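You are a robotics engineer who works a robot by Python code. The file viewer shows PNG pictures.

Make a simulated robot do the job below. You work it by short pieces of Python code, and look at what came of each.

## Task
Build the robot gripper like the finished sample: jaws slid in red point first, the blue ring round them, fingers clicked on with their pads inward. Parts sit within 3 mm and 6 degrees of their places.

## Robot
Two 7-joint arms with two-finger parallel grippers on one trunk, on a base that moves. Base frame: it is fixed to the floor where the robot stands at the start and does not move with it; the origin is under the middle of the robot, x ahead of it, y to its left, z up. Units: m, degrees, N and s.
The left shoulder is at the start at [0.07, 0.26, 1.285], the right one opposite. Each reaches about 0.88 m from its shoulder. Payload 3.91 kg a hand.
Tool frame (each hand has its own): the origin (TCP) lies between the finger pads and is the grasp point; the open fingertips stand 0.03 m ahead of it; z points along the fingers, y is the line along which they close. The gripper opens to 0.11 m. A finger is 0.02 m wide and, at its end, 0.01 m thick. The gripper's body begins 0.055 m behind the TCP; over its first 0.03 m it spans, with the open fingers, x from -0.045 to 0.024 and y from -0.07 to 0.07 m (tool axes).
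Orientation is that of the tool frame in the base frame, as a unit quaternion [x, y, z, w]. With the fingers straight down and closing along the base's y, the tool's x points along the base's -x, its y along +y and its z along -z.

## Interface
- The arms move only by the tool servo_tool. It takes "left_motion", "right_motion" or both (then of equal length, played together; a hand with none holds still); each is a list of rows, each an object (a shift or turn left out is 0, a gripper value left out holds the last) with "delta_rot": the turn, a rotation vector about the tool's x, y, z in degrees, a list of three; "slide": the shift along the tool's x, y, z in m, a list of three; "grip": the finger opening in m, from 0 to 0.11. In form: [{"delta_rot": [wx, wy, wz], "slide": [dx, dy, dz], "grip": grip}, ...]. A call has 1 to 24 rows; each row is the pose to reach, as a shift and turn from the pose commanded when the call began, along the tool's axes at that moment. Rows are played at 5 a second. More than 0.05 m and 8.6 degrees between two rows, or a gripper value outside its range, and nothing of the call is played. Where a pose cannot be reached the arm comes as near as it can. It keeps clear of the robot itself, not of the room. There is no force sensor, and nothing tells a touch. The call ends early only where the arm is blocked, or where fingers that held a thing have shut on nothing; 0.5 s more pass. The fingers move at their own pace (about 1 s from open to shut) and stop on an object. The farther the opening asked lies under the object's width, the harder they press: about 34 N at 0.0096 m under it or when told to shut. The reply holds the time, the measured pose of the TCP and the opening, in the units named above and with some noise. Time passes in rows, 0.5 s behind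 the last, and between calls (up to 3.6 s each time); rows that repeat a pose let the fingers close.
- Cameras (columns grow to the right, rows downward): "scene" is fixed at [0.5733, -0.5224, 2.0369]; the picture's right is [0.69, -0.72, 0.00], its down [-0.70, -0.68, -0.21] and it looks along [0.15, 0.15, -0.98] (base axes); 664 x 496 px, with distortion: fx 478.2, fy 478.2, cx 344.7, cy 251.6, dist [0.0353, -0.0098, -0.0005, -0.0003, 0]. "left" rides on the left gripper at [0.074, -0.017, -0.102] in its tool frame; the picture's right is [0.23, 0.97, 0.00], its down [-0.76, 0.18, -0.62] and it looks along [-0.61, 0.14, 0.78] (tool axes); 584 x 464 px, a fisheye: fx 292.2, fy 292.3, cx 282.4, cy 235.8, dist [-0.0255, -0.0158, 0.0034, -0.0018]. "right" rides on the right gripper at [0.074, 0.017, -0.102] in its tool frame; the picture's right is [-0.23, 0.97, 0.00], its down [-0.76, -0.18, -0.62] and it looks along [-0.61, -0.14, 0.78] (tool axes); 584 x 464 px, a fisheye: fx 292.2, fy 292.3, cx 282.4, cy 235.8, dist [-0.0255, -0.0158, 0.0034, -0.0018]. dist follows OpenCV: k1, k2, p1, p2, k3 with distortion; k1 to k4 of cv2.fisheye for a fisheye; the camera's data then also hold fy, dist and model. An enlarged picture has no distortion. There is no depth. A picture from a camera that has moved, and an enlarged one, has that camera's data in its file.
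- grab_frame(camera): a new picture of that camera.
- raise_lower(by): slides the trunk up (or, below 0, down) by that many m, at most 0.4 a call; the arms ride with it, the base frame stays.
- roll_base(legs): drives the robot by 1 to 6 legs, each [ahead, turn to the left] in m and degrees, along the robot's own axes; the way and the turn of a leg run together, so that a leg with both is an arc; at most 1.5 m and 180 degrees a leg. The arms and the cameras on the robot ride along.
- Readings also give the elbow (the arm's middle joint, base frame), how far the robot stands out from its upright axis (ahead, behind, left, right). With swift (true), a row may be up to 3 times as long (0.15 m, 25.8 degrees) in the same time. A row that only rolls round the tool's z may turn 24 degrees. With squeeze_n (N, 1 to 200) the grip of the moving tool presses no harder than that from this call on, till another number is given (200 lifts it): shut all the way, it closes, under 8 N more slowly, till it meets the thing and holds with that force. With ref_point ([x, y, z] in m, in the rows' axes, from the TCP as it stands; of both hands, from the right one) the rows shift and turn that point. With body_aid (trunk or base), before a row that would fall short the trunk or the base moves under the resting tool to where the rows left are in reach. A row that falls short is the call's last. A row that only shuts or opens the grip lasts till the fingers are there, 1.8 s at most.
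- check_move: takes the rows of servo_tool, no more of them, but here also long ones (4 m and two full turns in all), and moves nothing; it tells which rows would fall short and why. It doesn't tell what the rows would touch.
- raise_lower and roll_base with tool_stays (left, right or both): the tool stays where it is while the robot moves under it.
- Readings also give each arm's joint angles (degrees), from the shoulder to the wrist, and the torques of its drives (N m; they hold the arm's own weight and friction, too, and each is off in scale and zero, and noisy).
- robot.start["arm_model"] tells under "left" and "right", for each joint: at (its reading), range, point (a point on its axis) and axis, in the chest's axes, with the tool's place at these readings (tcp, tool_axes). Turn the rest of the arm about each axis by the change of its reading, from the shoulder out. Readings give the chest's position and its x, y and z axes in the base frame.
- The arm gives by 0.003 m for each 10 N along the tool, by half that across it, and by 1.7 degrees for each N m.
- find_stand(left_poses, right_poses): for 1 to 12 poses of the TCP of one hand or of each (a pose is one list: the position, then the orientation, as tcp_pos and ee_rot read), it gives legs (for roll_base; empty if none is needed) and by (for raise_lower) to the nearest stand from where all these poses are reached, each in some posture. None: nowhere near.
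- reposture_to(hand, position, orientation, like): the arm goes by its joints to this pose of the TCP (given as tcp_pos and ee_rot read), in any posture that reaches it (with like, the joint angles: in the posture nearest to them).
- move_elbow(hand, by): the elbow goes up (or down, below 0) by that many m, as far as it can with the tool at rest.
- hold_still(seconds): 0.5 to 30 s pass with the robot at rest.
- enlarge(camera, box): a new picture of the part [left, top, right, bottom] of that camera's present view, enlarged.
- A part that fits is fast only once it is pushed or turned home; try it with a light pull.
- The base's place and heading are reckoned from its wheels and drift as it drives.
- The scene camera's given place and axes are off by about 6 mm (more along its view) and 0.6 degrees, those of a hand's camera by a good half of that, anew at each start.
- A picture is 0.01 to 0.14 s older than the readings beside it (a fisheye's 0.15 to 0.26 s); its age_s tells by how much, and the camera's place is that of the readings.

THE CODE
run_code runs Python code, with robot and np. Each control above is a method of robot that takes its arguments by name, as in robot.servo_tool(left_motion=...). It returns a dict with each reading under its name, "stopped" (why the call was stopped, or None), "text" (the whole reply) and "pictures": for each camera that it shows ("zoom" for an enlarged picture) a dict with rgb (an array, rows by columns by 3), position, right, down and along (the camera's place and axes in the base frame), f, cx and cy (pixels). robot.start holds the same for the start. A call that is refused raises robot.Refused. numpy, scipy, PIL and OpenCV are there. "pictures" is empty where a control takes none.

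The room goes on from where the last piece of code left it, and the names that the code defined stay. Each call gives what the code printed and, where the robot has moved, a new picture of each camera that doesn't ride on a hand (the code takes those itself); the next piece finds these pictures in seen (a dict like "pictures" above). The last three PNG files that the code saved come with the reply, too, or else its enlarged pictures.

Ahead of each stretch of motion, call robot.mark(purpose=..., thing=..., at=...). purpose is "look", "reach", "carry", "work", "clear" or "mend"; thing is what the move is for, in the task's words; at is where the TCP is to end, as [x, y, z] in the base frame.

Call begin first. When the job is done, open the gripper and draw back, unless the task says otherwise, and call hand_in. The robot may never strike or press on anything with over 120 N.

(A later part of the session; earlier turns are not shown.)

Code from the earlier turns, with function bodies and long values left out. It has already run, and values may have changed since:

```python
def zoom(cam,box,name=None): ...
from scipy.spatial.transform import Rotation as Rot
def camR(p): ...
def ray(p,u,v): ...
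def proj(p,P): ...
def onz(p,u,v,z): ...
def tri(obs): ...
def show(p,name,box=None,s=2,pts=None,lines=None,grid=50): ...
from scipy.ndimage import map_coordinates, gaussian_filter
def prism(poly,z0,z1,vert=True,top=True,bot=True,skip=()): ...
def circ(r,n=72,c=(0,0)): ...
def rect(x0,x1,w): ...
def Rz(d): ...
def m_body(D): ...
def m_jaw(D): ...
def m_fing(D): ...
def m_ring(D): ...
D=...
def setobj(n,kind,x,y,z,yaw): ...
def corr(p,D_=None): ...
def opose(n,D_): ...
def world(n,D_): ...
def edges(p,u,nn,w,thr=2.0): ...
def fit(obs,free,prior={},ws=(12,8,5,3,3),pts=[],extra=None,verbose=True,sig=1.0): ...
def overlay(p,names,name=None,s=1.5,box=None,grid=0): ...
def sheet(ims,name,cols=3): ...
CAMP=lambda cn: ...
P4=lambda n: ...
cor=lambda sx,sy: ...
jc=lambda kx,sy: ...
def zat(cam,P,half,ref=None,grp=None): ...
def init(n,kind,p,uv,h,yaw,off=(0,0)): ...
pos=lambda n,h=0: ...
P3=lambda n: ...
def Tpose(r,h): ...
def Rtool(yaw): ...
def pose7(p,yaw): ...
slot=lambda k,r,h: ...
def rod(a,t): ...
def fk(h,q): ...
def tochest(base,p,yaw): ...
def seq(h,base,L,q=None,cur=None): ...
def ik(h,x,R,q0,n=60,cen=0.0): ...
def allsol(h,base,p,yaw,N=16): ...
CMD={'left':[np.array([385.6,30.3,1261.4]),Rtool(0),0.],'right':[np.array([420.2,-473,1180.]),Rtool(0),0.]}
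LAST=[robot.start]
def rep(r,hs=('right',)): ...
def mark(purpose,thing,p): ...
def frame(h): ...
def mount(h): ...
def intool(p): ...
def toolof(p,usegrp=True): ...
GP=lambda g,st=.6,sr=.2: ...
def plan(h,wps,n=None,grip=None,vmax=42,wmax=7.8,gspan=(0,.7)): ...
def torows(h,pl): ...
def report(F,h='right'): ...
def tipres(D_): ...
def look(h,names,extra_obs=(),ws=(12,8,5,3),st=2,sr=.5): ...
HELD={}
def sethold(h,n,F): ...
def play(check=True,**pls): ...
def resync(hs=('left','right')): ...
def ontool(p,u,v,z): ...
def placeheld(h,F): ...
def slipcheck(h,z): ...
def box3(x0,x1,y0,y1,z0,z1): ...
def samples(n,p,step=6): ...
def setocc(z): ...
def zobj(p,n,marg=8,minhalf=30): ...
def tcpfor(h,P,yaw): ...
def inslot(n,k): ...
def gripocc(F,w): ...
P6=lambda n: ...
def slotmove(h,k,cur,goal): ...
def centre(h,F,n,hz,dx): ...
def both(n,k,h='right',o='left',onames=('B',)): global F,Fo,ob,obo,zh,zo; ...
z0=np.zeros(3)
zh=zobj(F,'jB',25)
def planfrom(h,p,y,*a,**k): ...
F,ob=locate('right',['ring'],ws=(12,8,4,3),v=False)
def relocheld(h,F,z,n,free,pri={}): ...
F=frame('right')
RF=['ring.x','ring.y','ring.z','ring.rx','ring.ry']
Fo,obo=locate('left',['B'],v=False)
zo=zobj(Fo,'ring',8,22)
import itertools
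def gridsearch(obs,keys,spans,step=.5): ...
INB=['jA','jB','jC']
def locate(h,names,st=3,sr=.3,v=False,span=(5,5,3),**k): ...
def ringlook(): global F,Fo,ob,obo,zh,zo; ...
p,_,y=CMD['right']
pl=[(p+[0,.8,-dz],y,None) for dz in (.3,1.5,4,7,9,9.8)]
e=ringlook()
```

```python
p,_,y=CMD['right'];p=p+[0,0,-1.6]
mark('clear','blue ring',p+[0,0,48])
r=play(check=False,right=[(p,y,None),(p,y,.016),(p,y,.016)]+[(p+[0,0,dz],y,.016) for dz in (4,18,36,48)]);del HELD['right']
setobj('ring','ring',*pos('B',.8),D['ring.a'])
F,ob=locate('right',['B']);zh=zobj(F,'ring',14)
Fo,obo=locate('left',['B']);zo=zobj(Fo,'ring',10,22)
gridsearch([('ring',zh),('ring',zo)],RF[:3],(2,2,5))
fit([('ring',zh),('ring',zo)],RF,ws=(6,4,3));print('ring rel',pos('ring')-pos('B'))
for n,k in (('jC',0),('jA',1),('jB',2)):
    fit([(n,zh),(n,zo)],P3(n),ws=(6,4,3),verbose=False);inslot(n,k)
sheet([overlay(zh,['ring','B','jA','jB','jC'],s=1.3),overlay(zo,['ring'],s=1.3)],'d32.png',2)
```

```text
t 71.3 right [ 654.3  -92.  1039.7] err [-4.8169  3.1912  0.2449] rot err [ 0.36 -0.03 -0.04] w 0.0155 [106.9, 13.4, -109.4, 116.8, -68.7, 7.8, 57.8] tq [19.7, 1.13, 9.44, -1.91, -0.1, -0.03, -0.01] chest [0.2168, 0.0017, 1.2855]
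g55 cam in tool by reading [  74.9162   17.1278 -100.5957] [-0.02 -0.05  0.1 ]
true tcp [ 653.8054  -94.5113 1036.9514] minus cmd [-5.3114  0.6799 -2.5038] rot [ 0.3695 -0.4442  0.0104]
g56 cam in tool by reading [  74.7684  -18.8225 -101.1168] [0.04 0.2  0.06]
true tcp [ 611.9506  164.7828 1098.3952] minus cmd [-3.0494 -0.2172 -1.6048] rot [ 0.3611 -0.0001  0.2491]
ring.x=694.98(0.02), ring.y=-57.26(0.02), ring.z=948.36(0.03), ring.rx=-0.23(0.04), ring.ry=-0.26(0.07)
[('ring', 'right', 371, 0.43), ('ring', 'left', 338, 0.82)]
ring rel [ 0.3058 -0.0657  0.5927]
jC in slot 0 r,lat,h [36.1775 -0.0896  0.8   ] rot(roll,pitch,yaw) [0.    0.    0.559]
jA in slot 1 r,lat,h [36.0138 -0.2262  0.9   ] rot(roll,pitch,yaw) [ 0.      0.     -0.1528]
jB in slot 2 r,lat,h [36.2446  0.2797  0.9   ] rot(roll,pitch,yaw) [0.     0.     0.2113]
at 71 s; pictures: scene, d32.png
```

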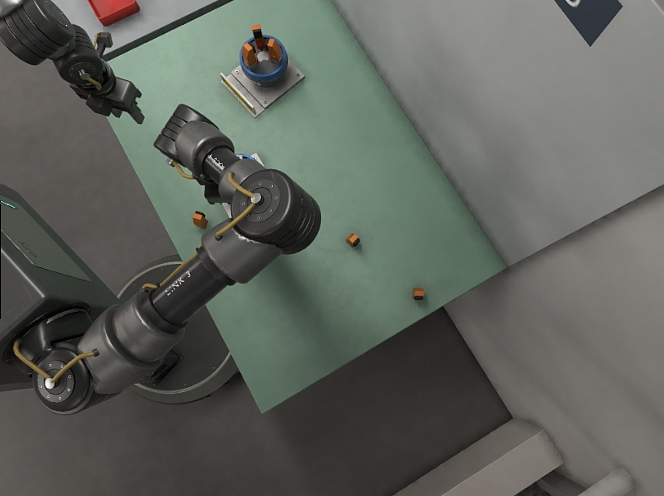

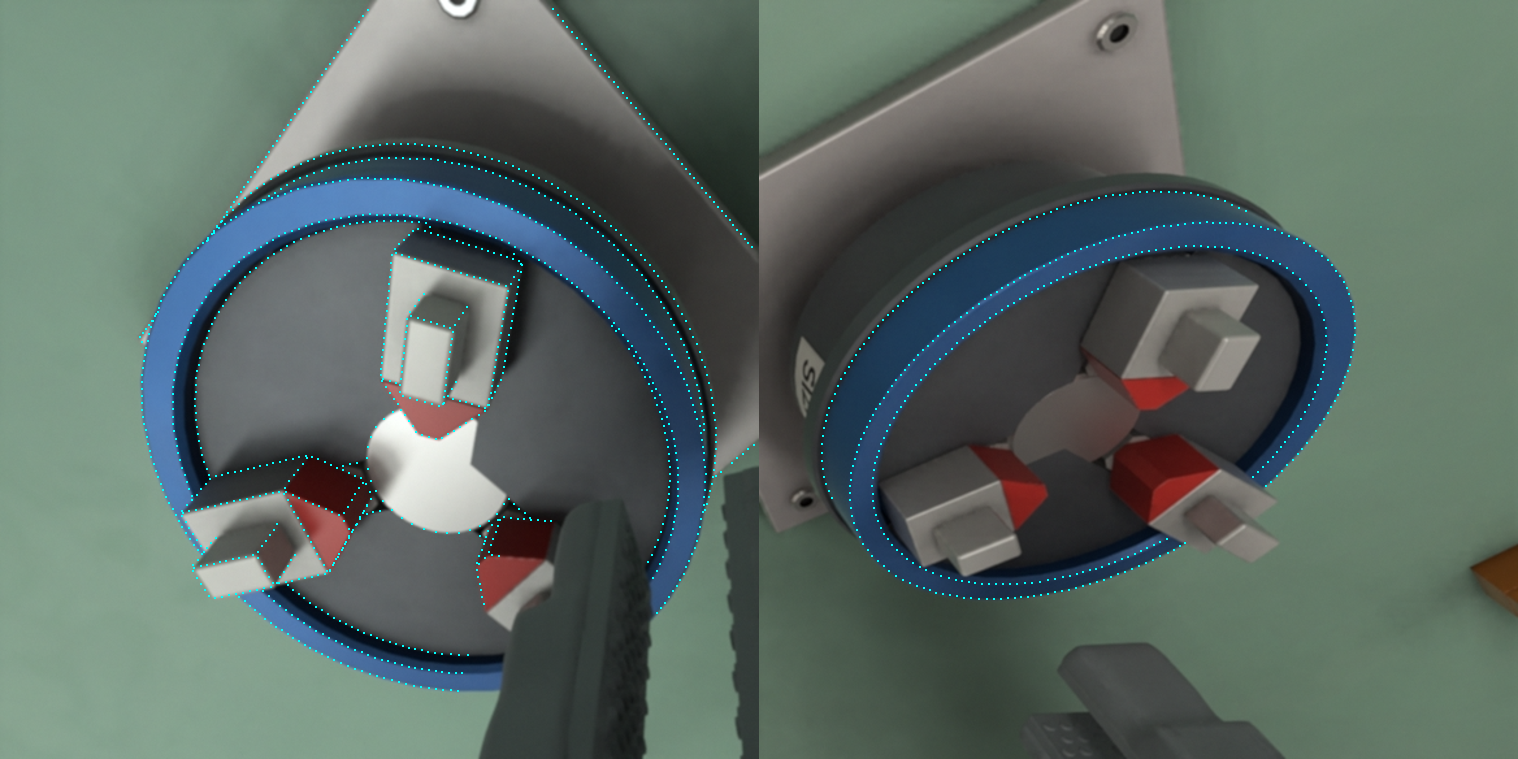

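```python
INB.append('ring')
yr=D['fC.a']+360;tr=pos('fC',42+1)-[-1,-1,-1]
yl=D['fA.a']+180;tl=pos('fA',42+1)-[-2.8,-.3,-1.5]
mark('reach','finger',tl)
p,_,y=CMD['right']
plr=plan('right',[(np.array([730,-330,1050.]),(y+yr)/2),(tr+[-2,6,62],yr-1),(tr,yr)],n=18,grip=.042,gspan=(0,.4))
pll=plan('left',[(tl+[0,4,66],yl),(tl,yl)],n=len(plr))
r=play(right=plr+plr[-1:],left=pll+pll[-1:])
Fr,ob=locate('right',['fC'],span=(6,6,2),v=True);Fl,obl=locate('left',['fA','B'],v=True)
for F_,n in ((Fr,'fC'),(Fl,'fA')):
    Rt,tt=toolof(F_);print(n,'in tool',Rt.T@(pos(n)-tt))
sheet([show(Fr,None,s=1.1,grid=0),overlay(ob[0][1],['fC'],s=1.1),show(Fl,None,s=1.1,grid=0),overlay(obl[0][1],['fA'],s=1.1)],'d33.png',2)
```

```text
t 75.6 right [ 799.4 -542.5  923.8] err [-2.3665  4.348   1.5147] rot err [ 0.11  0.04 -0.02] w 0.0414 [91.5, 44.5, -123.8, 53.7, -63.2, 19.6, -117.0] tq [21.53, -0.12, 7.15, -3.5, 0.05, -0.06, 0.0] chest [0.2169, 0.0012, 1.2839]
t 75.6 left [558.  -47.7 920.9] err [-2.0502  0.3041 -1.8853] rot err [ 0.45  0.11 -0.18] w 0.0394 [95.2, -15.5, -117.5, 107.4, -61.2, -3.3, 57.6] tq [27.16, 3.12, 6.62, 0.31, 0.11, -0.03, -0.18] chest [0.2169, 0.0012, 1.2839]
g57 cam in tool by reading [  73.0555   17.2877 -101.7817] [-0.   -0.03  0.06]
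g57.tx=0.95(0.46), g57.ty=-3.10(0.33), g57.tz=-1.58(0.19), g57.rx=0.19(0.10), g57.ry=0.25(0.15), g57.rz=-0.22(0.17)
[('fC', 'right', 269, 0.44)]
true tcp [ 799.165  -545.7076  922.1674] minus cmd [-2.6015  1.1403 -0.1178] rot [ 0.2887  0.2779 -0.296 ]
g58 cam in tool by reading [  73.56    -18.4416 -102.5221] [ 0.04  0.18 -0.01]
g58.tx=-0.43(0.07), g58.ty=-2.64(0.07), g58.tz=-1.71(0.04), g58.rx=0.17(0.04), g58.ry=0.04(0.03), g58.rz=-0.01(0.03)
[('fA', 'left', 231, 0.41), ('B', 'left', 258, 0.79), ('jC', 'left', 214, 0.65), ('ring', 'left', 268, 0.55)]
true tcp [556.8079 -49.2883 919.5625] minus cmd [-3.2423 -1.2842 -3.2227] rot [ 0.5415  0.0301 -0.0627]
fC in tool [-0.1533  2.9741 43.8626]
fA in tool [ 0.684  -0.3166 41.2845]
at 76 s; pictures: scene, d33.png
```

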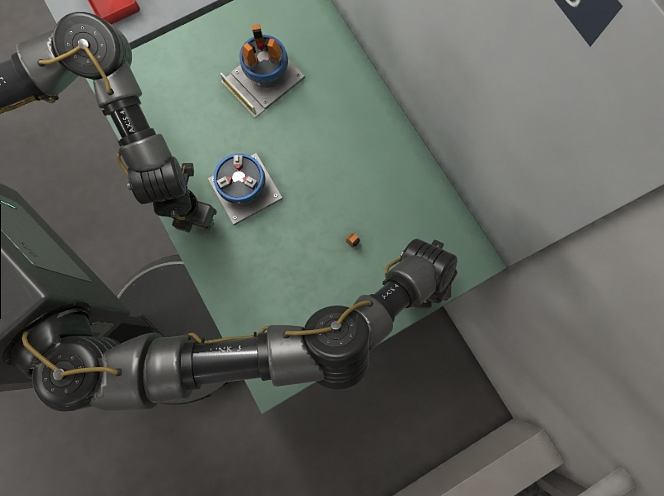

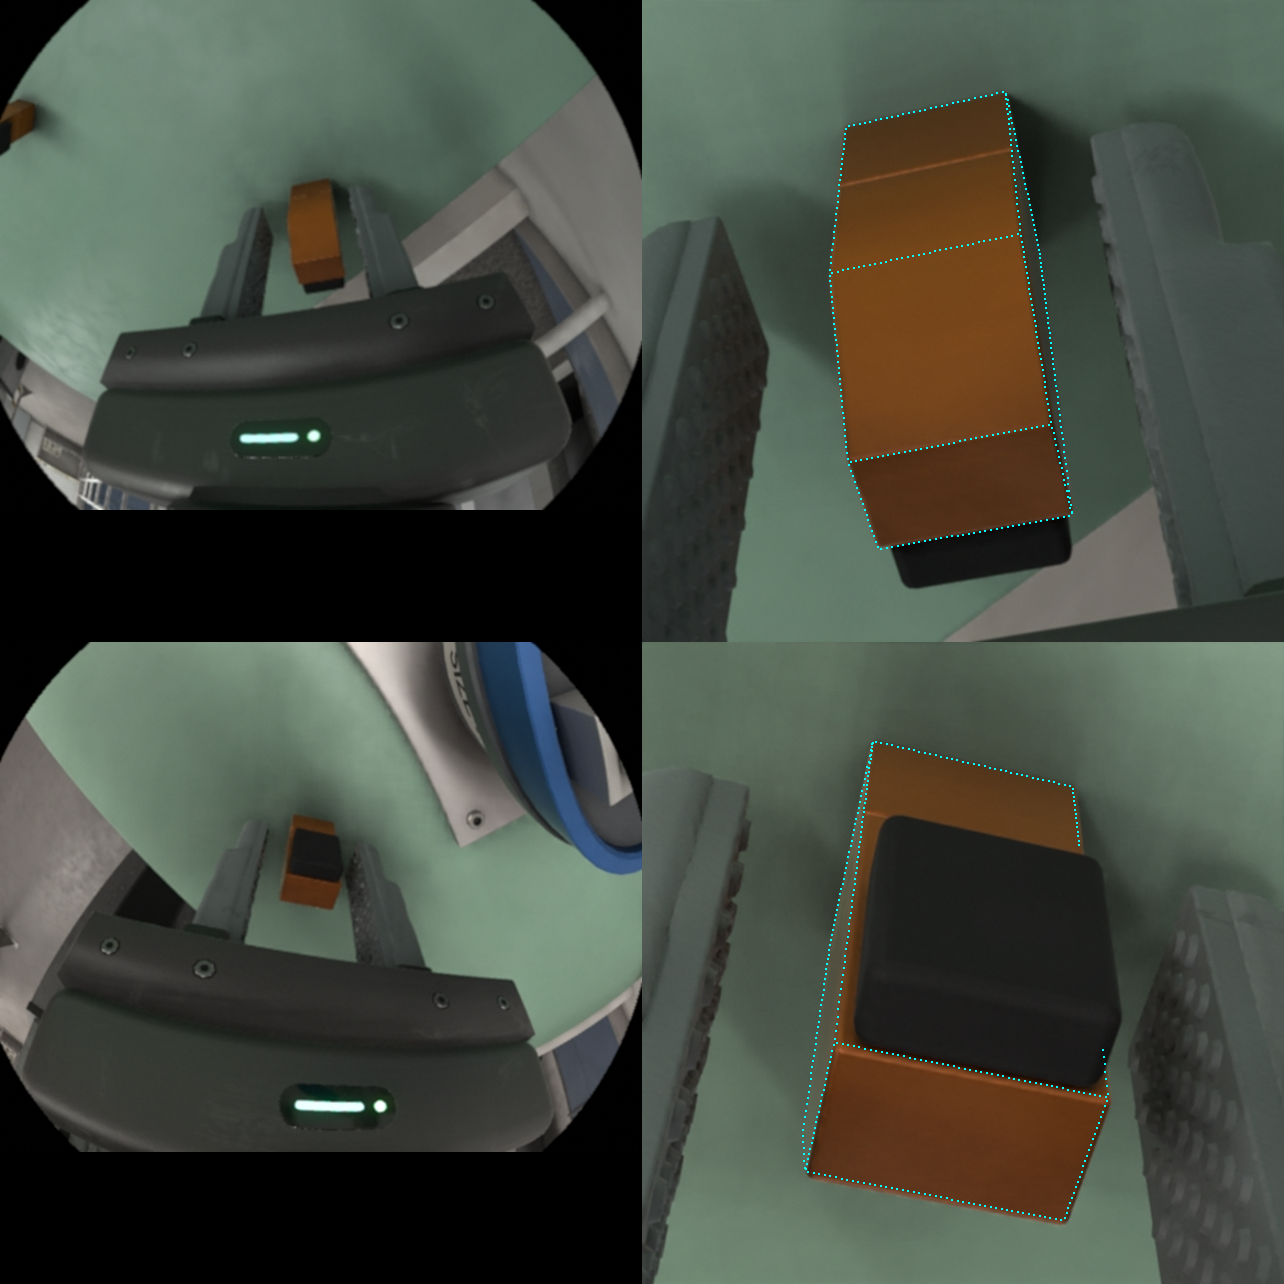

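```python
pr=centre('right',Fr,'fC',42.5,0);pl_=centre('left',Fl,'fA',41.5,0);yr=CMD['right'][2]+.2;yl=CMD['left'][2]
r=play(check=False,squeeze_n=22,right=[(pr,yr,.034),(pr,yr,.027),(pr,yr,0.)],left=[(pl_,yl,.034),(pl_,yl,.027),(pl_,yl,0.)])
Fr,ob=locate('right',['fC'],span=(4,4,2),v=True,st=2);sethold('right','fC',Fr)
Fl,obl=locate('left',['B'],v=True);z=zobj(Fl,'fA',14)
gridsearch([('fA',z)],['fA.x','fA.y'],(2,2),.25);fit([('fA',z)],P3('fA'),ws=(5,4,3));sethold('left','fA',Fl)
sheet([overlay(ob[0][1],['fC'],s=1.2),overlay(z,['fA'],s=1.2)],'d34.png',2)
```

```text
t 77.5 right [ 802.8 -543.5  921.8] err [-0.568   5.4883  0.8969] rot err [ 0.25 -0.03  0.36] w 0.0199 [91.0, 43.8, -124.3, 51.9, -62.8, 20.7, -118.1] tq [20.37, -1.1, 6.74, -3.35, -0.13, -0.02, -0.09] chest [0.2171, 0.0011, 1.2838]
t 77.5 left [558.3 -46.5 921.8] err [-2.1925  0.5199 -1.208 ] rot err [ 0.08 -0.33 -0.18] w 0.0198 [95.1, -15.2, -117.6, 107.8, -61.1, -4.0, 57.7] tq [27.05, 2.86, 5.47, -0.17, 0.13, 0.07, -0.11] chest [0.2171, 0.0011, 1.2838]
g59 cam in tool by reading [  71.182    17.2513 -101.1198] [-0.09 -0.18  0.2 ]
g59.tx=0.54(0.52), g59.ty=-2.87(0.49), g59.tz=-0.19(0.21), g59.rx=-0.07(0.14), g59.ry=0.05(0.17), g59.rz=-0.05(0.24)
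[('fC', 'right', 188, 0.35)]
true tcp [ 800.8825 -548.1494  920.9408] minus cmd [-2.4856  0.8389  0.0378] rot [0.1595 0.1098 0.0463]
held fC [ 0.0942 -0.1603 42.6564] [ 0.1925 -0.0213 -0.2463]
g60 cam in tool by reading [  74.1905  -18.6171 -100.7951] [-0.08  0.07 -0.12]
g60.tx=-0.73(0.13), g60.ty=-3.57(0.10), g60.tz=-0.64(0.08), g60.rx=0.26(0.04), g60.ry=0.14(0.08), g60.rz=0.05(0.09)
[('B', 'left', 265, 0.43), ('jC', 'left', 221, 0.74), ('ring', 'left', 269, 0.69)]
true tcp [556.8176 -48.418  919.9918] minus cmd [-3.6748 -1.3981 -3.0162] rot [ 0.3021 -0.1129  0.0085]
fA.x=556.77(0.02), fA.y=-48.50(0.03), fA.a=27.69(0.13)
[('fA', 'left', 187, 0.66)]
held fA [-0.2591  0.2116 41.7053] [-0.216   0.2395  0.4311]
at 77 s; pictures: scene, d34.png
```

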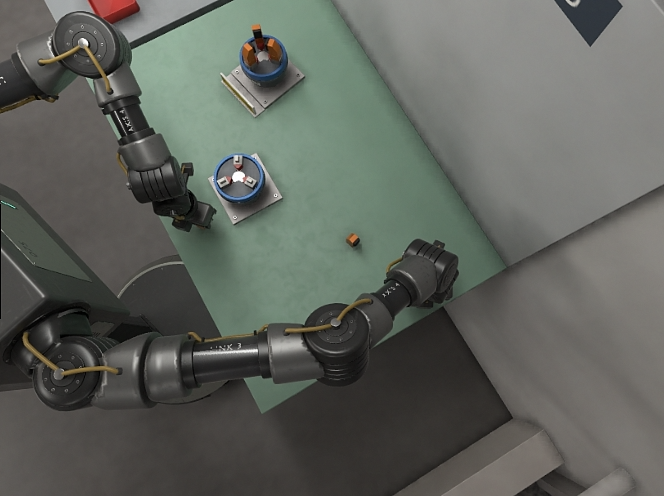

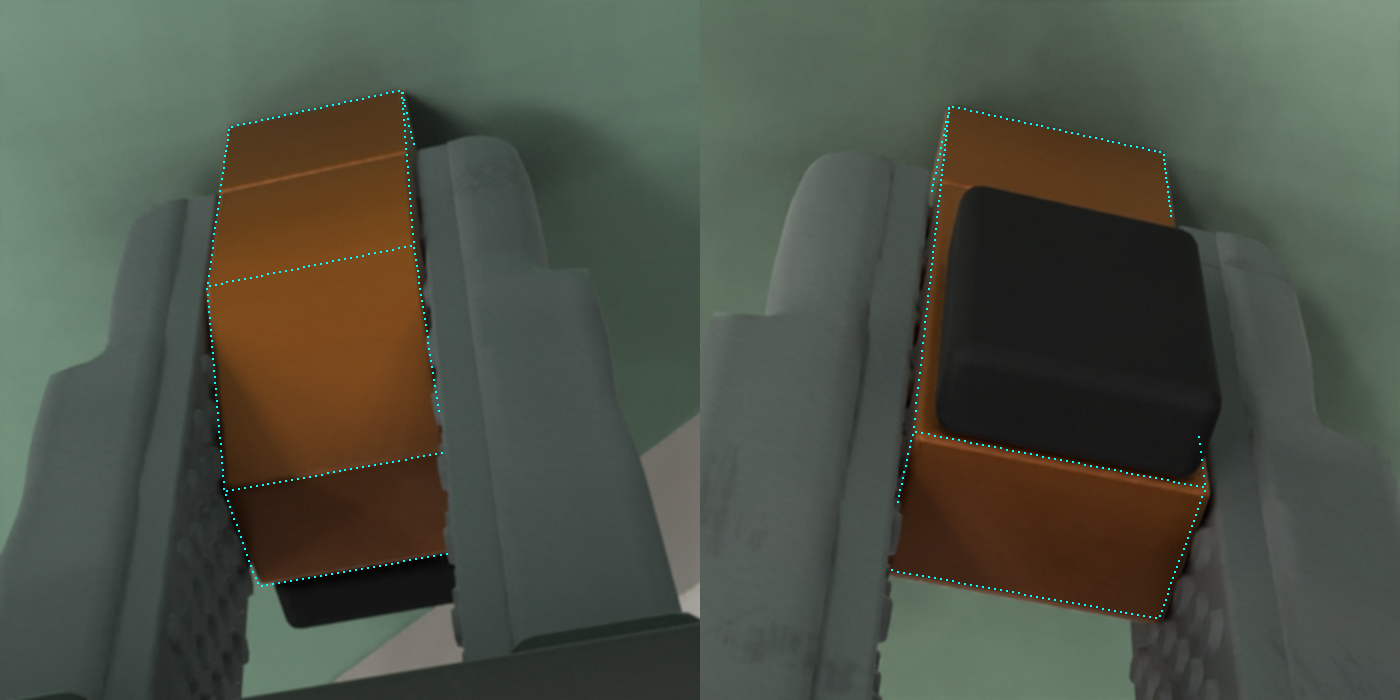

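```python
yl=D['B.a'];tl=tcpfor('left',pos('jC',43+5),yl)-[-3.2,-.8,-1.5]
mark('carry','finger',tl)
p,_,y=CMD['left']
pll=[(p+[0,0,2],y,None)]+plan('left',[(p+[3,0,35],y-2),(np.array([595,-46,1035.]),y-22),(tl+[-8,1,10],yl+2),(tl,yl)],n=15)
p,_,y=CMD['right']
plr=[(p+[0,0,2],y,None)]+plan('right',[(p+[-2,5,28],y-.5),(p+[-40,90,95],y-15),(np.array([700,-300,1025.]),185)],n=15)
r=play(right=plr+plr[-1:],left=pll+pll[-1:])
def onpeg(n,j):
    R,t=opose(n,D);Rj,tj=opose(j,D);e=Rj.T@(t-tj)-[0,0,30]
    print(n,'on',j,'fwd,lat,gap',e,'rot',Rot.from_matrix(Rj.T@R).as_rotvec(degrees=True));return e
def flook(n,j,k,h,o):
    global zh,zo,F,Fo,ob,obo
    F,ob=locate(h,['B']);zh=zobj(F,n,32)
    Fo,obo=locate(o,['B']);zo=zat(o,pos(j,42),40,Fo,Fo['grp']);zo['w']=LAST[0][o+'_width'];setocc(zo);zo['occ']['grip']=gripocc(F,LAST[0][h+'_width'])
    for _,z in obo: z['occ']['grip']=zo['occ']['grip']
    onpeg(n,j);g1,g2=F['grp'],Fo['grp']
    pri={**GP(g1,3,.3),**GP(g2,3,.3),n+'.rx':(D[n+'.rx'],.3),n+'.ry':(D[n+'.ry'],.5),n+'.a':(D[n+'.a'],.3)}
    fit(ob+obo+[(m,z) for m in (n,j,'ring') for z in (zh,zo)],P6(n)+P3(j)+CAMP(g1)+CAMP(g2),pri,ws=(9,6,4,3),sig=2.5,verbose=False)
    sethold(h,n,F);inslot(j,k);return onpeg(n,j)
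e=flook('fA','jC',0,'left','right')
sheet([overlay(zh,['fA','jC'],s=1.3),overlay(zo,['fA','jC'],s=1.3),overlay(ob[0][1],['B']+INB,s=1.3),overlay(obo[0][1],['B']+INB,s=1.3)],'d35.png',2)
```

```text
t 81.3 right [ 697.8 -300.4 1026.9] err [-2.2 -0.4  1.9] rot err [0.1  0.35 0.62] w 0.0199 [107.2, 41.9, -115.9, 113.4, -72.0, 6.5, -25.8] tq [18.45, -2.89, 10.03, -1.95, 0.09, -0.22, -0.02] chest [0.2171, 0.0008, 1.284]
t 81.3 left [ 661.2  -47.7 1038.8] err [-2.1368 -1.1788 -0.9685] rot err [ 0.23 -0.03 -0.15] w 0.0198 [111.4, -10.0, -115.1, 97.0, -59.0, 17.6, 1.2] tq [29.49, 7.16, 5.41, -2.62, -0.01, -0.09, -0.11] chest [0.2171, 0.0008, 1.284]
g61 cam in tool by reading [  72.3026  -19.3977 -101.5633] [-0.11  0.08 -0.01]
true tcp [ 659.8142  -48.0155 1037.5401] minus cmd [-3.5226 -1.4943 -2.2285] rot [ 0.27   -0.3093 -0.0946]
g62 cam in tool by reading [  73.02     16.5547 -100.4703] [-0.08 -0.17  0.12]
true tcp [ 697.9127 -302.1909 1027.0904] minus cmd [-2.0873 -2.1909  2.0904] rot [-0.0394  0.0878  0.5116]
fA on jC fwd,lat,gap [ 0.0338 -0.5058 17.2703] rot [ 0.1261  0.0118 -0.2222]
held fA [ 0.1214  0.0403 40.7336] [-0.0497  0.5197  0.4574]
jC in slot 0 r,lat,h [36.0434 -0.1381  0.8   ] rot(roll,pitch,yaw) [0.    0.    0.205]
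fA on jC fwd,lat,gap [ 0.2956 -0.3438 18.1419] rot [0.2009 0.2984 0.1481]
at 81 s; pictures: scene, d35.png
```

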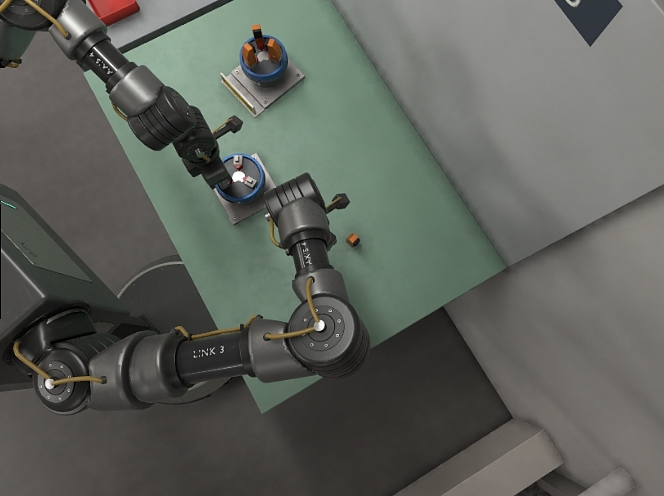

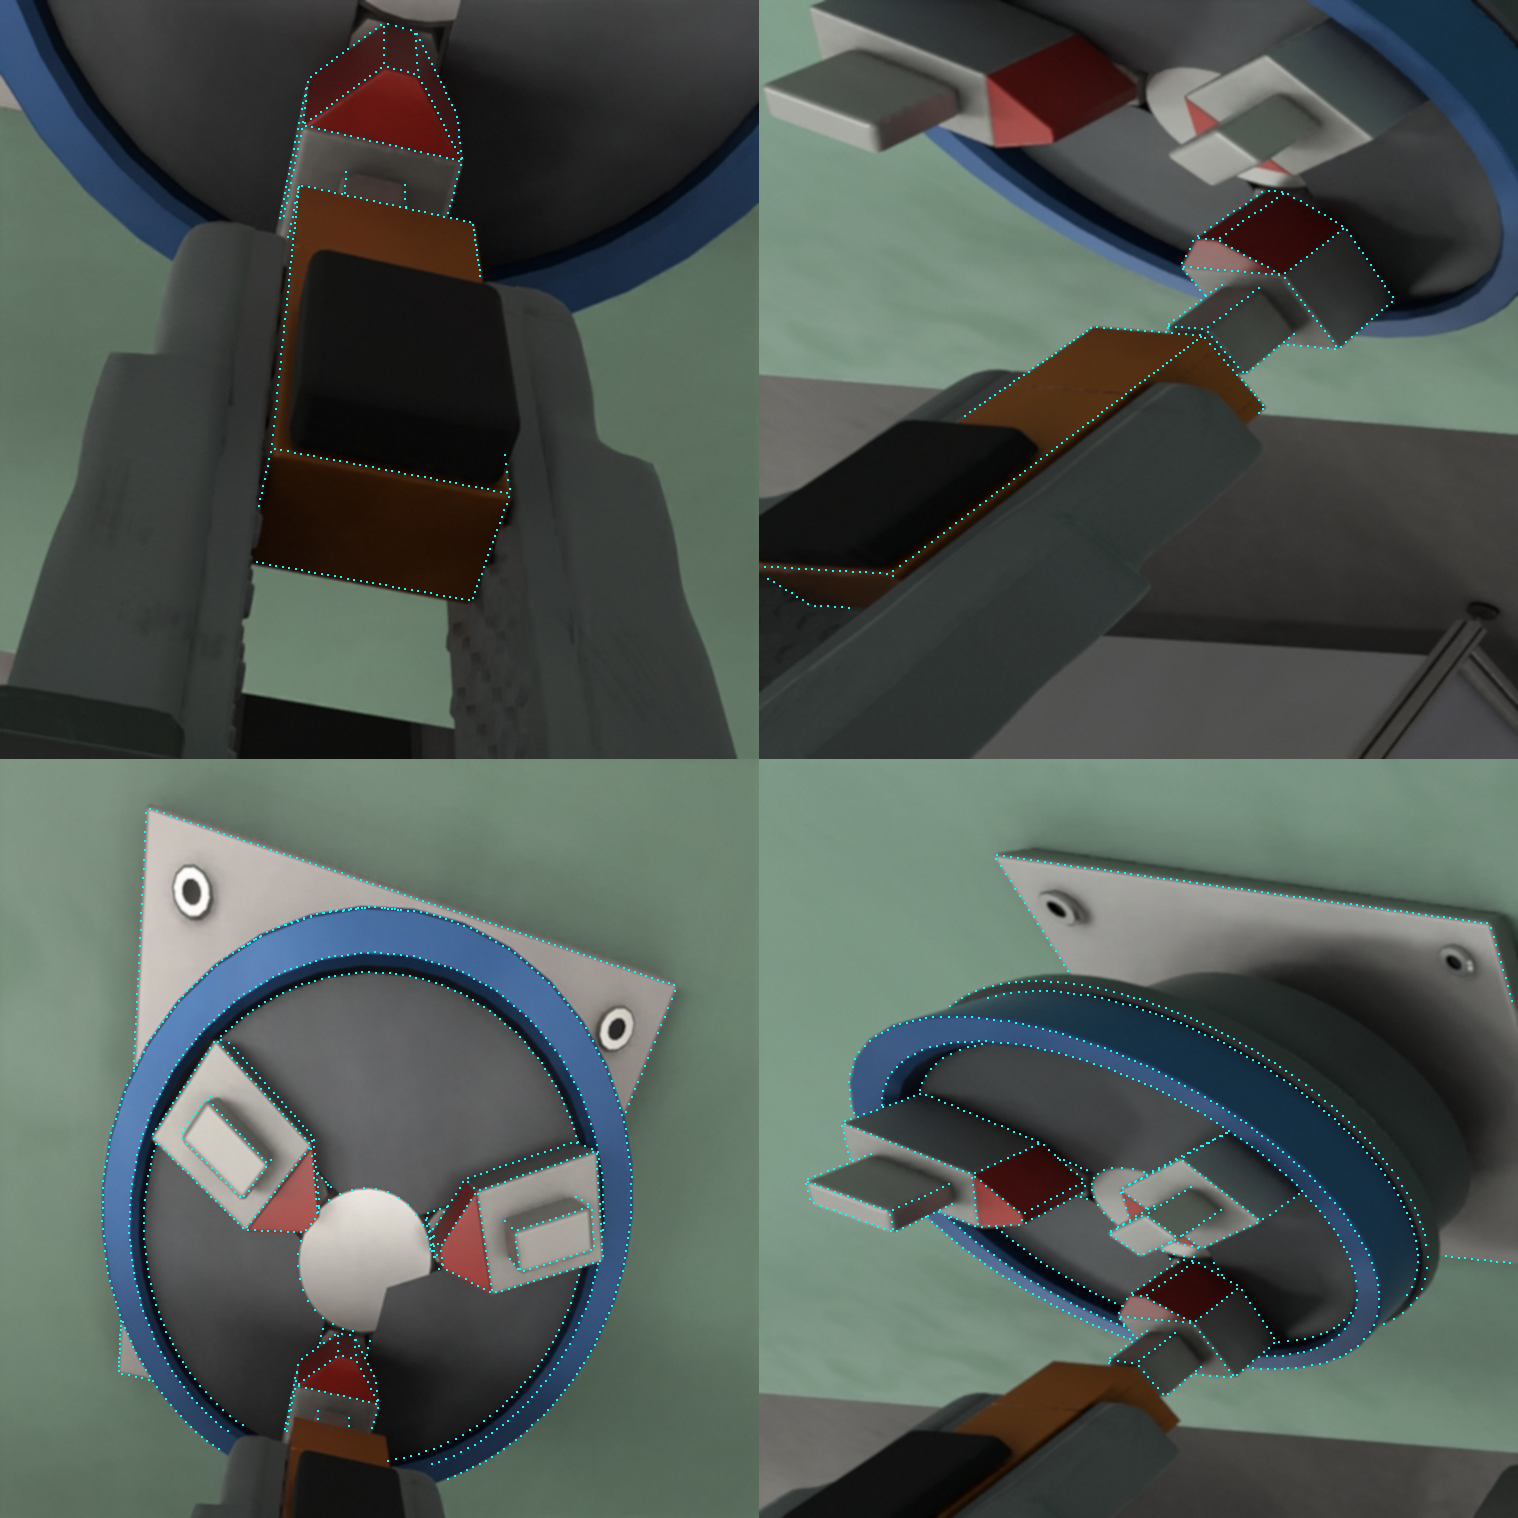

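```python
def pegmove(h,j,e,goal): return CMD[h][0]+Rz(D[j+'.a'])@(np.array(goal,float)-e)
mark('work','finger',tcpfor('left',pos('jC',30),yl))
y=CMD['left'][2]
r=play(left=[(pegmove('left','jC',e,[0,0,g_]),y,None) for g_ in (16.5,14.5,12.5,10.5,9)])
e=flook('fA','jC',0,'left','right')
sheet([overlay(zh,['fA','jC'],s=1.3),overlay(zo,['fA','jC'],s=1.3)],'d36.png',2)
```

```text
t 82.8 left [ 659.6  -46.6 1030.2] err [-3.5422 -0.4883 -0.4266] rot err [ 0.33 -0.16 -0.15] w 0.0198 [110.5, -10.4, -115.6, 96.9, -58.8, 16.7, 1.5] tq [28.86, 4.78, 6.12, -2.95, 0.51, 0.01, -0.2] chest [0.2175, 0.0008, 1.2849]
g63 cam in tool by reading [  73.316   -17.3724 -102.0086] [-0.38  0.15 -0.09]
true tcp [ 658.3906  -48.3616 1029.8247] minus cmd [-4.7516 -2.2499 -0.8019] rot [ 0.321 -0.414 -0.016]
g64 cam in tool by reading [  73.5873   19.4186 -101.5807] [-0.06 -0.07  0.05]
true tcp [ 697.348  -301.2842 1026.707 ] minus cmd [-2.652  -1.2842  1.707 ] rot [-0.0067  0.0701  0.072 ]
fA on jC fwd,lat,gap [-0.9399 -1.0442 10.5299] rot [0.3694 0.2041 0.2389]
held fA [-0.1121 -0.0143 41.3088] [0.0848 0.3912 0.3106]
jC in slot 0 r,lat,h [36.5321  0.6272  0.8   ] rot(roll,pitch,yaw) [0.     0.     0.0724]
fA on jC fwd,lat,gap [-0.6927 -0.2629  9.9009] rot [0.4801 0.0666 0.2464]
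at 83 s; pictures: scene, d36.png
```

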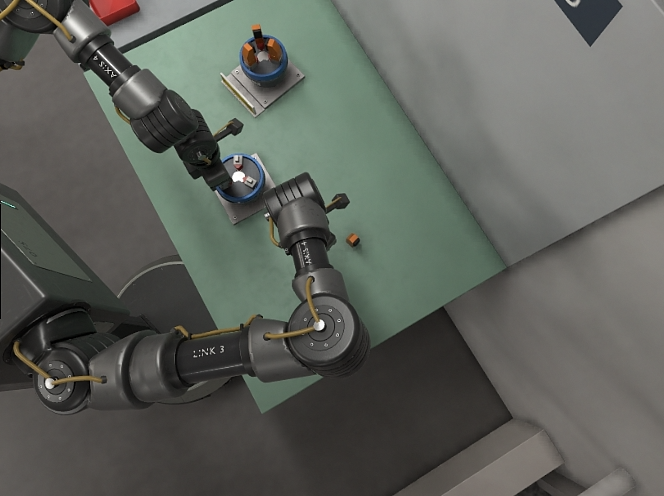

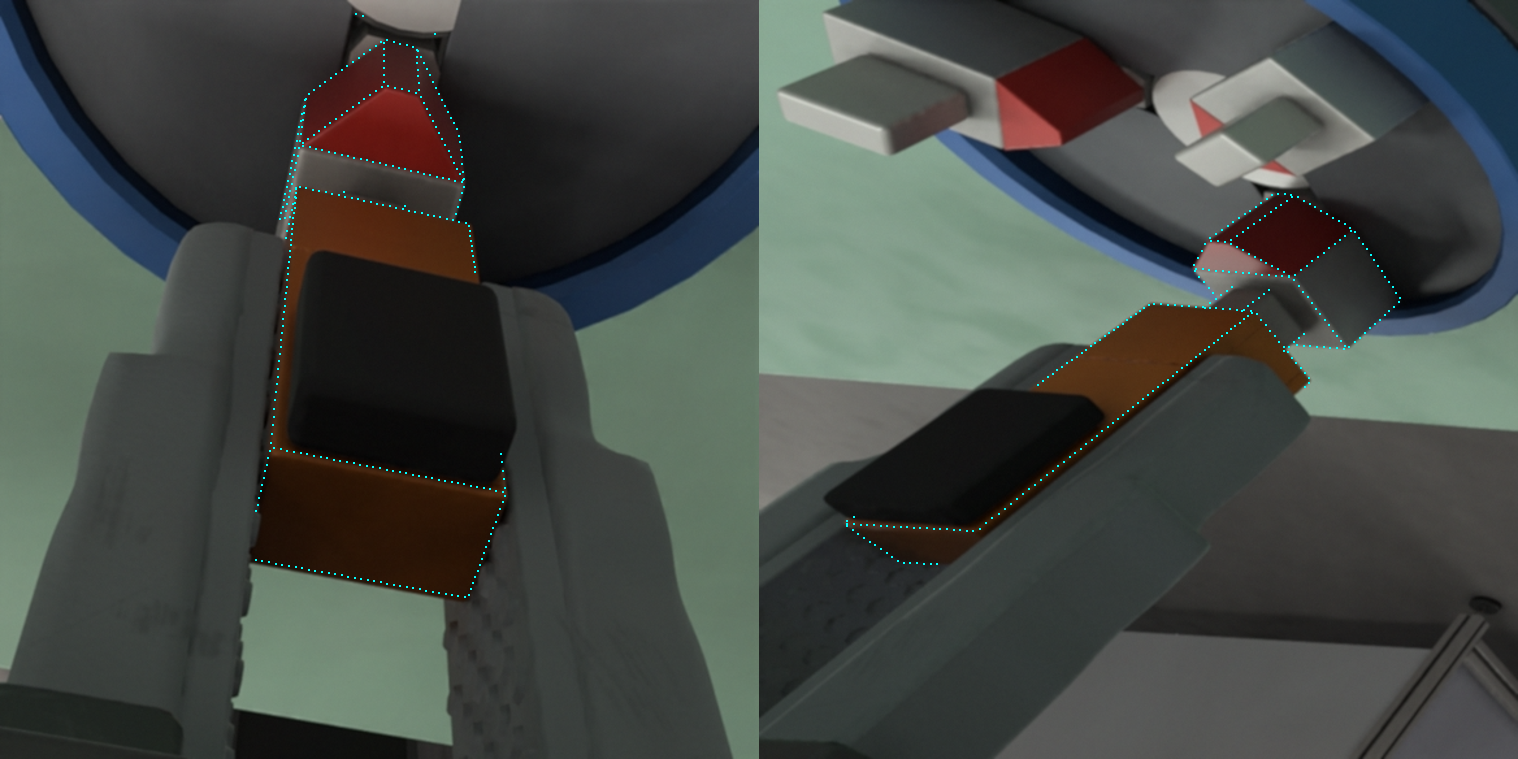

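```python
TQ={'left':np.array(LAST[0]['left_joint torques'])}
def force(h):
    _,_,J,_=fk(h,LAST[0][h+'_joint angles']);d=np.array(LAST[0][h+'_joint torques'])-TQ[h];w=1/np.array([1,1,.6,.6,.15,.15,.15])
    f=np.linalg.lstsq((J[:3].T)*w[:,None],-d*w,rcond=None)[0];print('force on tool ~',np.round(f,1));return f
r=play(left=[(pegmove('left','jC',e,[.2,.4,g_]),y,None) for g_ in (8.5,6,3.5,1.5,0,-1,-2)]);force('left')
e=flook('fA','jC',0,'left','right')
sheet([overlay(zh,['fA','jC'],s=1.3),overlay(zo,['fA','jC'],s=1.3),show(zh,None,s=1.3,grid=0),show(zo,None,s=1.3,grid=0)],'d37.png',2)
```

```text
t 84.5 left [ 659.8  -45.9 1021.4] err [-4.3789 -0.1902  2.6743] rot err [ 0.23 -0.03 -0.04] w 0.0198 [109.3, -10.6, -116.3, 96.1, -58.5, 16.1, 0.8] tq [27.46, 6.62, 4.86, -2.67, 0.35, -1.35, -0.22] chest [0.216, 0.0016, 1.2854]
force on tool ~ [-6.   1.2  7.2]
g65 cam in tool by reading [  73.7164  -17.6608 -100.6706] [-0.11  0.1  -0.1 ]
true tcp [ 660.0905  -47.9205 1020.9131] minus cmd [-4.0884 -2.2107  2.1874] rot [ 0.2898 -0.1222 -0.016 ]
g66 cam in tool by reading [  73.0567   16.0085 -101.9697] [ 0.11 -0.12  0.03]
true tcp [ 697.0672 -301.4714 1027.301 ] minus cmd [-2.9328 -1.4714  2.301 ] rot [-0.0324  0.0127  0.0385]
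fA on jC fwd,lat,gap [0.6467 0.577  1.0418] rot [0.3969 0.3497 0.2244]
held fA [-0.0613 -0.0089 40.9279] [0.0444 0.5872 0.2914]
jC in slot 0 r,lat,h [35.8817  0.4368  0.8   ] rot(roll,pitch,yaw) [ 0.      0.     -0.1125]
fA on jC fwd,lat,gap [0.0524 0.3541 1.3723] rot [0.3287 0.5472 0.4046]
at 84 s; pictures: scene, d37.png
```

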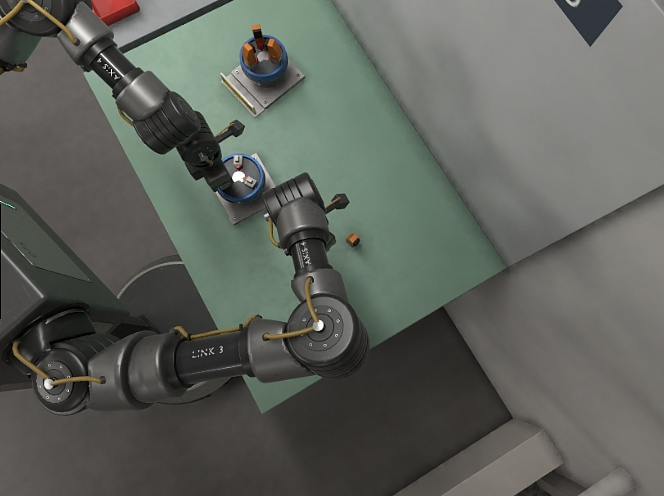

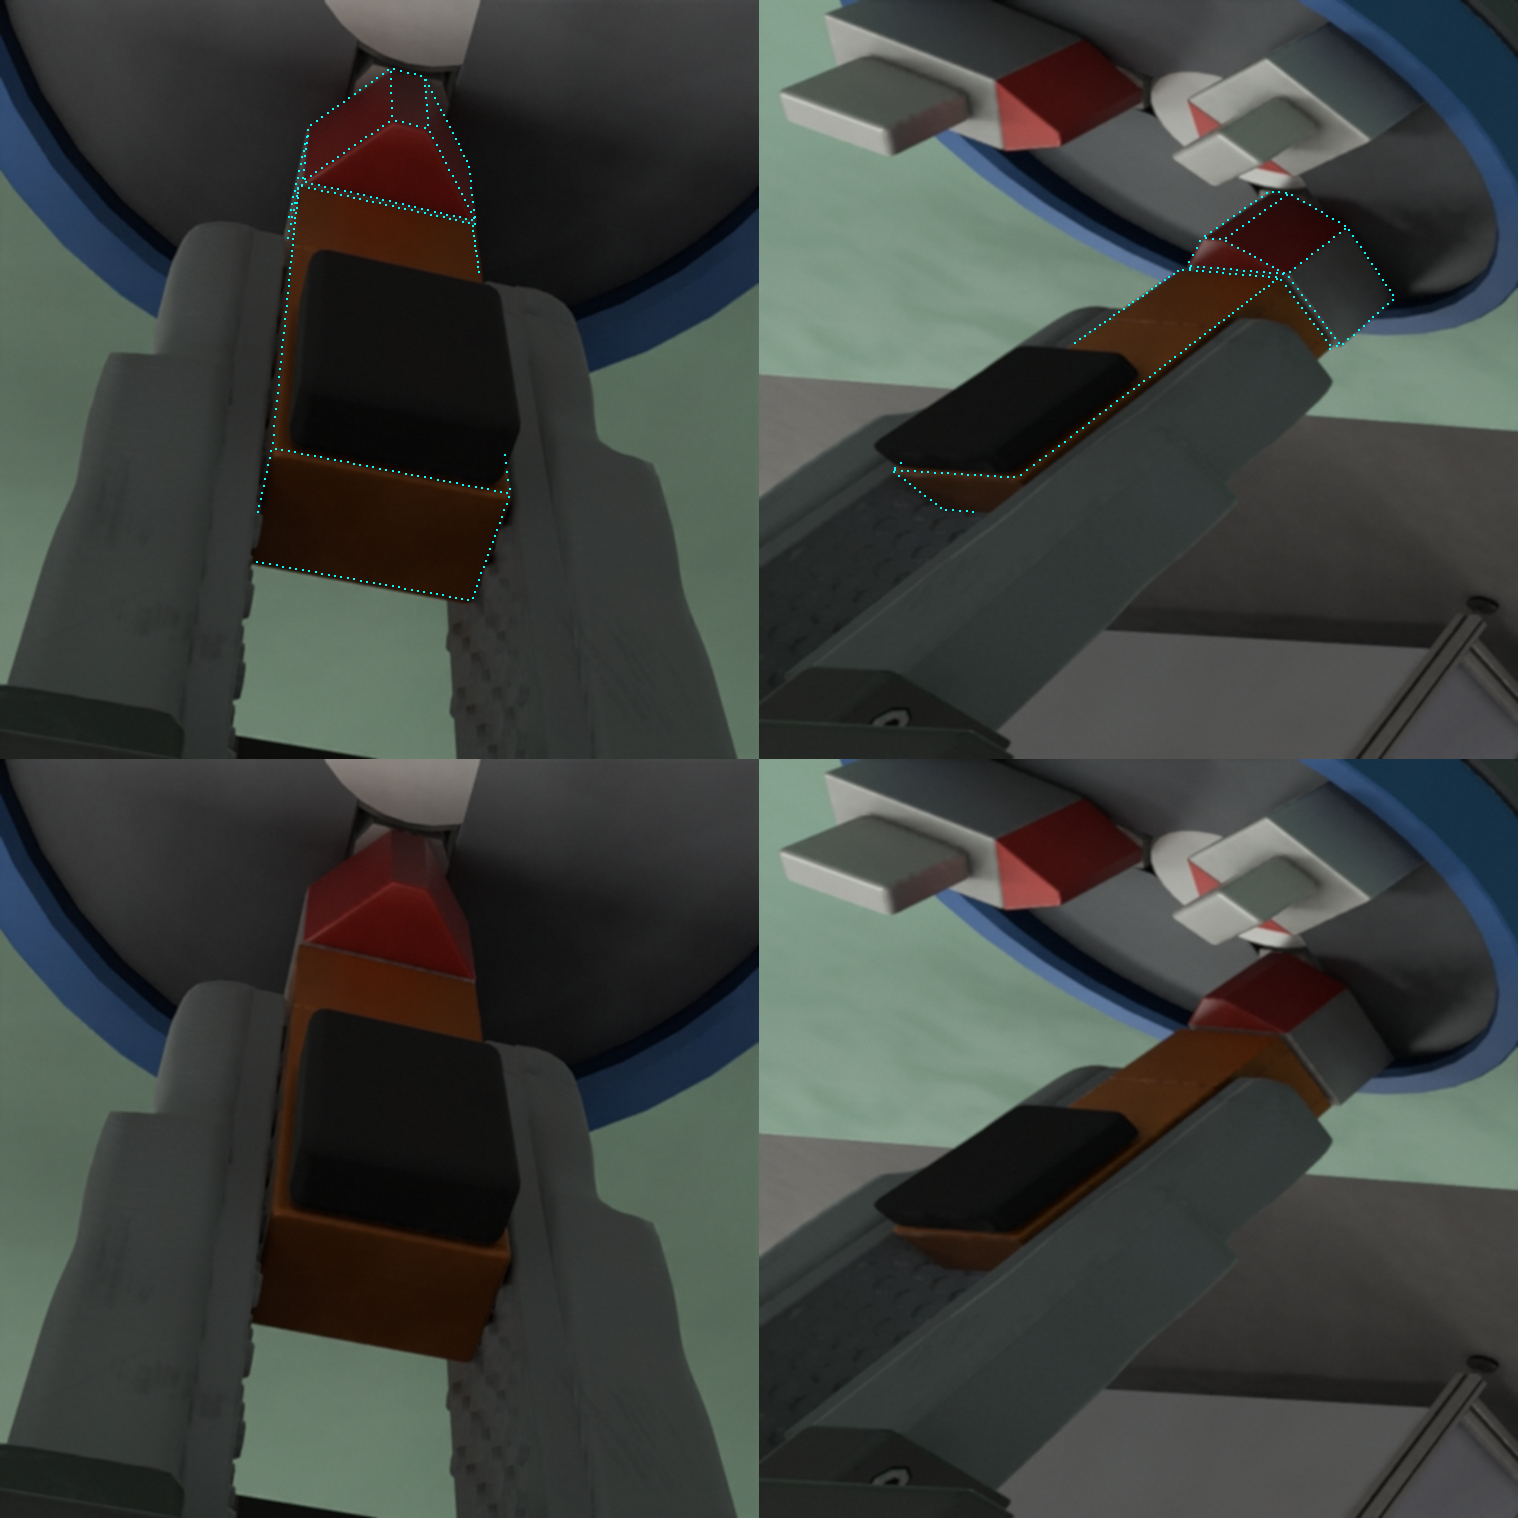

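```python
r=play(left=[(pegmove('left','jC',z0,[-.5,0,g_]),y,None) for g_ in (-1.5,-3.5,-5)]);force('left')
e=flook('fA','jC',0,'left','right')
sheet([show(zh,None,s=1.3,grid=0),show(zo,None,s=1.3,grid=0)],'d38.png',2)
```

```text
t 85.3 left [ 659.5  -45.7 1021. ] err [-4.1973 -0.1246  7.2743] rot err [-0.03 -0.23 -0.15] w 0.0199 [109.1, -10.5, -116.4, 96.0, -58.5, 15.6, 0.8] tq [19.54, 3.22, 1.77, -2.28, 0.44, -0.84, -0.26] chest [0.2144, 0.0019, 1.2856]
force on tool ~ [-4.   1.3 23.6]
g67 cam in tool by reading [  74.2839  -18.438  -101.9965] [-0.04  0.13 -0.22]
true tcp [ 659.3053  -48.1281 1019.8065] minus cmd [-4.392  -2.5527  6.0808] rot [ 0.1775 -0.4879  0.052 ]
g68 cam in tool by reading [  73.6848   16.8568 -102.6257] [-0.01 -0.01  0.07]
true tcp [ 696.5229 -301.2493 1027.3274] minus cmd [-3.4771 -1.2493  2.3274] rot [-0.0416 -0.0164  0.0192]
fA on jC fwd,lat,gap [-0.382  -0.0381  0.3167] rot [0.3441 0.1639 0.4582]
held fA [-0.0814 -0.0056 40.8415] [-0.0059  0.632   0.2732]
jC in slot 0 r,lat,h [35.9502  0.5227  0.8   ] rot(roll,pitch,yaw) [ 0.      0.     -0.0497]
fA on jC fwd,lat,gap [-0.3342  0.048   0.3637] rot [0.2512 0.2099 0.3735]
at 85 s; pictures: scene, d38.png
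```

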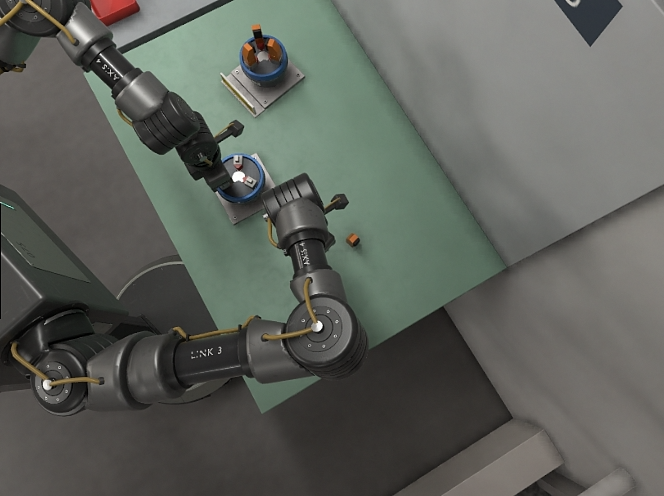

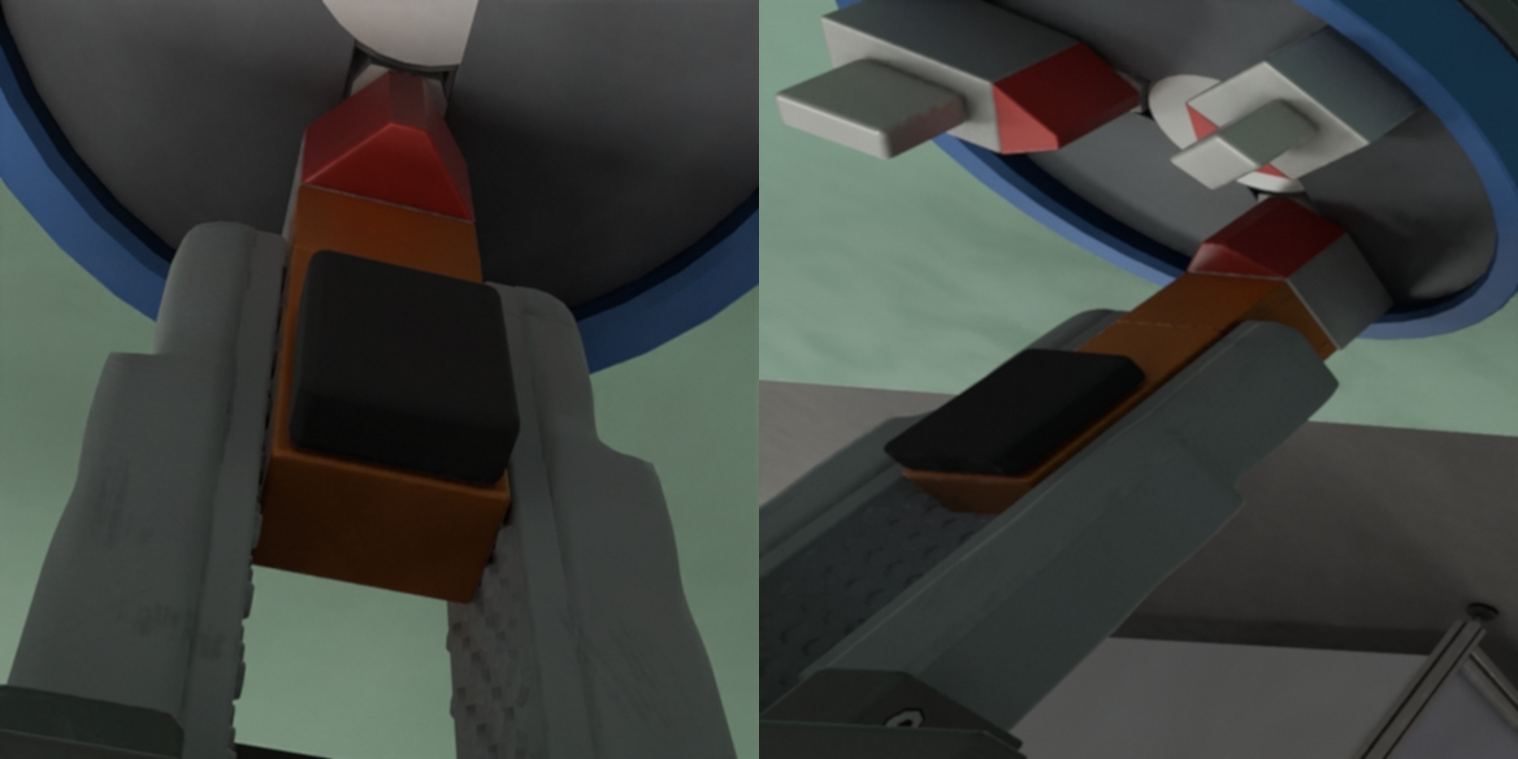

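```python
r=play(left=[(pegmove('left','jC',z0,[-.2,0,g_]),y,None) for g_ in (3,6,8,9.5,9.5)]);force('left')
e=flook('fA','jC',0,'left','right')
fit([('jC',zh),('jC',zo)],P4('jC'),ws=(5,3));inslot('jC',0);onpeg('fA','jC')
sheet([show(zh,None,s=1.3,grid=0),show(zo,None,s=1.3,grid=0)],'d39.png',2)
```

```text
t 86.4 left [ 659.9  -45.8 1021.3] err [-3.6046 -0.2782 -1.9257] rot err [ 0.26  0.2  -0.15] w 0.0198 [109.3, -10.4, -116.1, 96.4, -58.7, 15.9, 0.9] tq [31.94, 6.49, 6.55, -3.38, 0.18, -0.53, -0.19] chest [0.2173, 0.0001, 1.2851]
force on tool ~ [-2.7 -0.6 -4.9]
g69 cam in tool by reading [  73.5888  -18.1475 -100.4711] [-0.03  0.02 -0.04]
true tcp [ 659.715   -48.1694 1019.6183] minus cmd [-3.7896 -2.6476 -3.6074] rot [ 0.3349 -0.1905 -0.0123]
g70 cam in tool by reading [  73.5406   17.3565 -101.8757] [ 0.01 -0.12  0.07]
true tcp [ 698.3178 -301.8618 1026.6792] minus cmd [-1.6822 -1.8618  1.6792] rot [-0.0065  0.0883  0.0421]
fA on jC fwd,lat,gap [-0.1629  0.1657  0.2145] rot [0.3673 0.5371 0.3144]
held fA [-0.1274  0.031  40.1143] [-0.0772  0.5972  0.3022]
jC in slot 0 r,lat,h [35.9956  0.4069  0.8   ] rot(roll,pitch,yaw) [ 0.      0.     -0.0023]
fA on jC fwd,lat,gap [-0.1655  0.055   0.8951] rot [0.2251 0.501  0.2668]
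jC.x=659.92(0.03), jC.y=-48.01(0.04), jC.z=948.82(0.06), jC.a=-15.48(0.18)
[('jC', 'left', 134, 0.57), ('jC', 'right', 105, 0.61)]
jC in slot 0 r,lat,h [35.9416  0.4194  1.052 ] rot(roll,pitch,yaw) [ 0.      0.     -0.0028]
fA on jC fwd,lat,gap [-0.2196  0.0676  0.643 ] rot [0.2251 0.501  0.2672]
at 86 s; pictures: scene, d39.png
```

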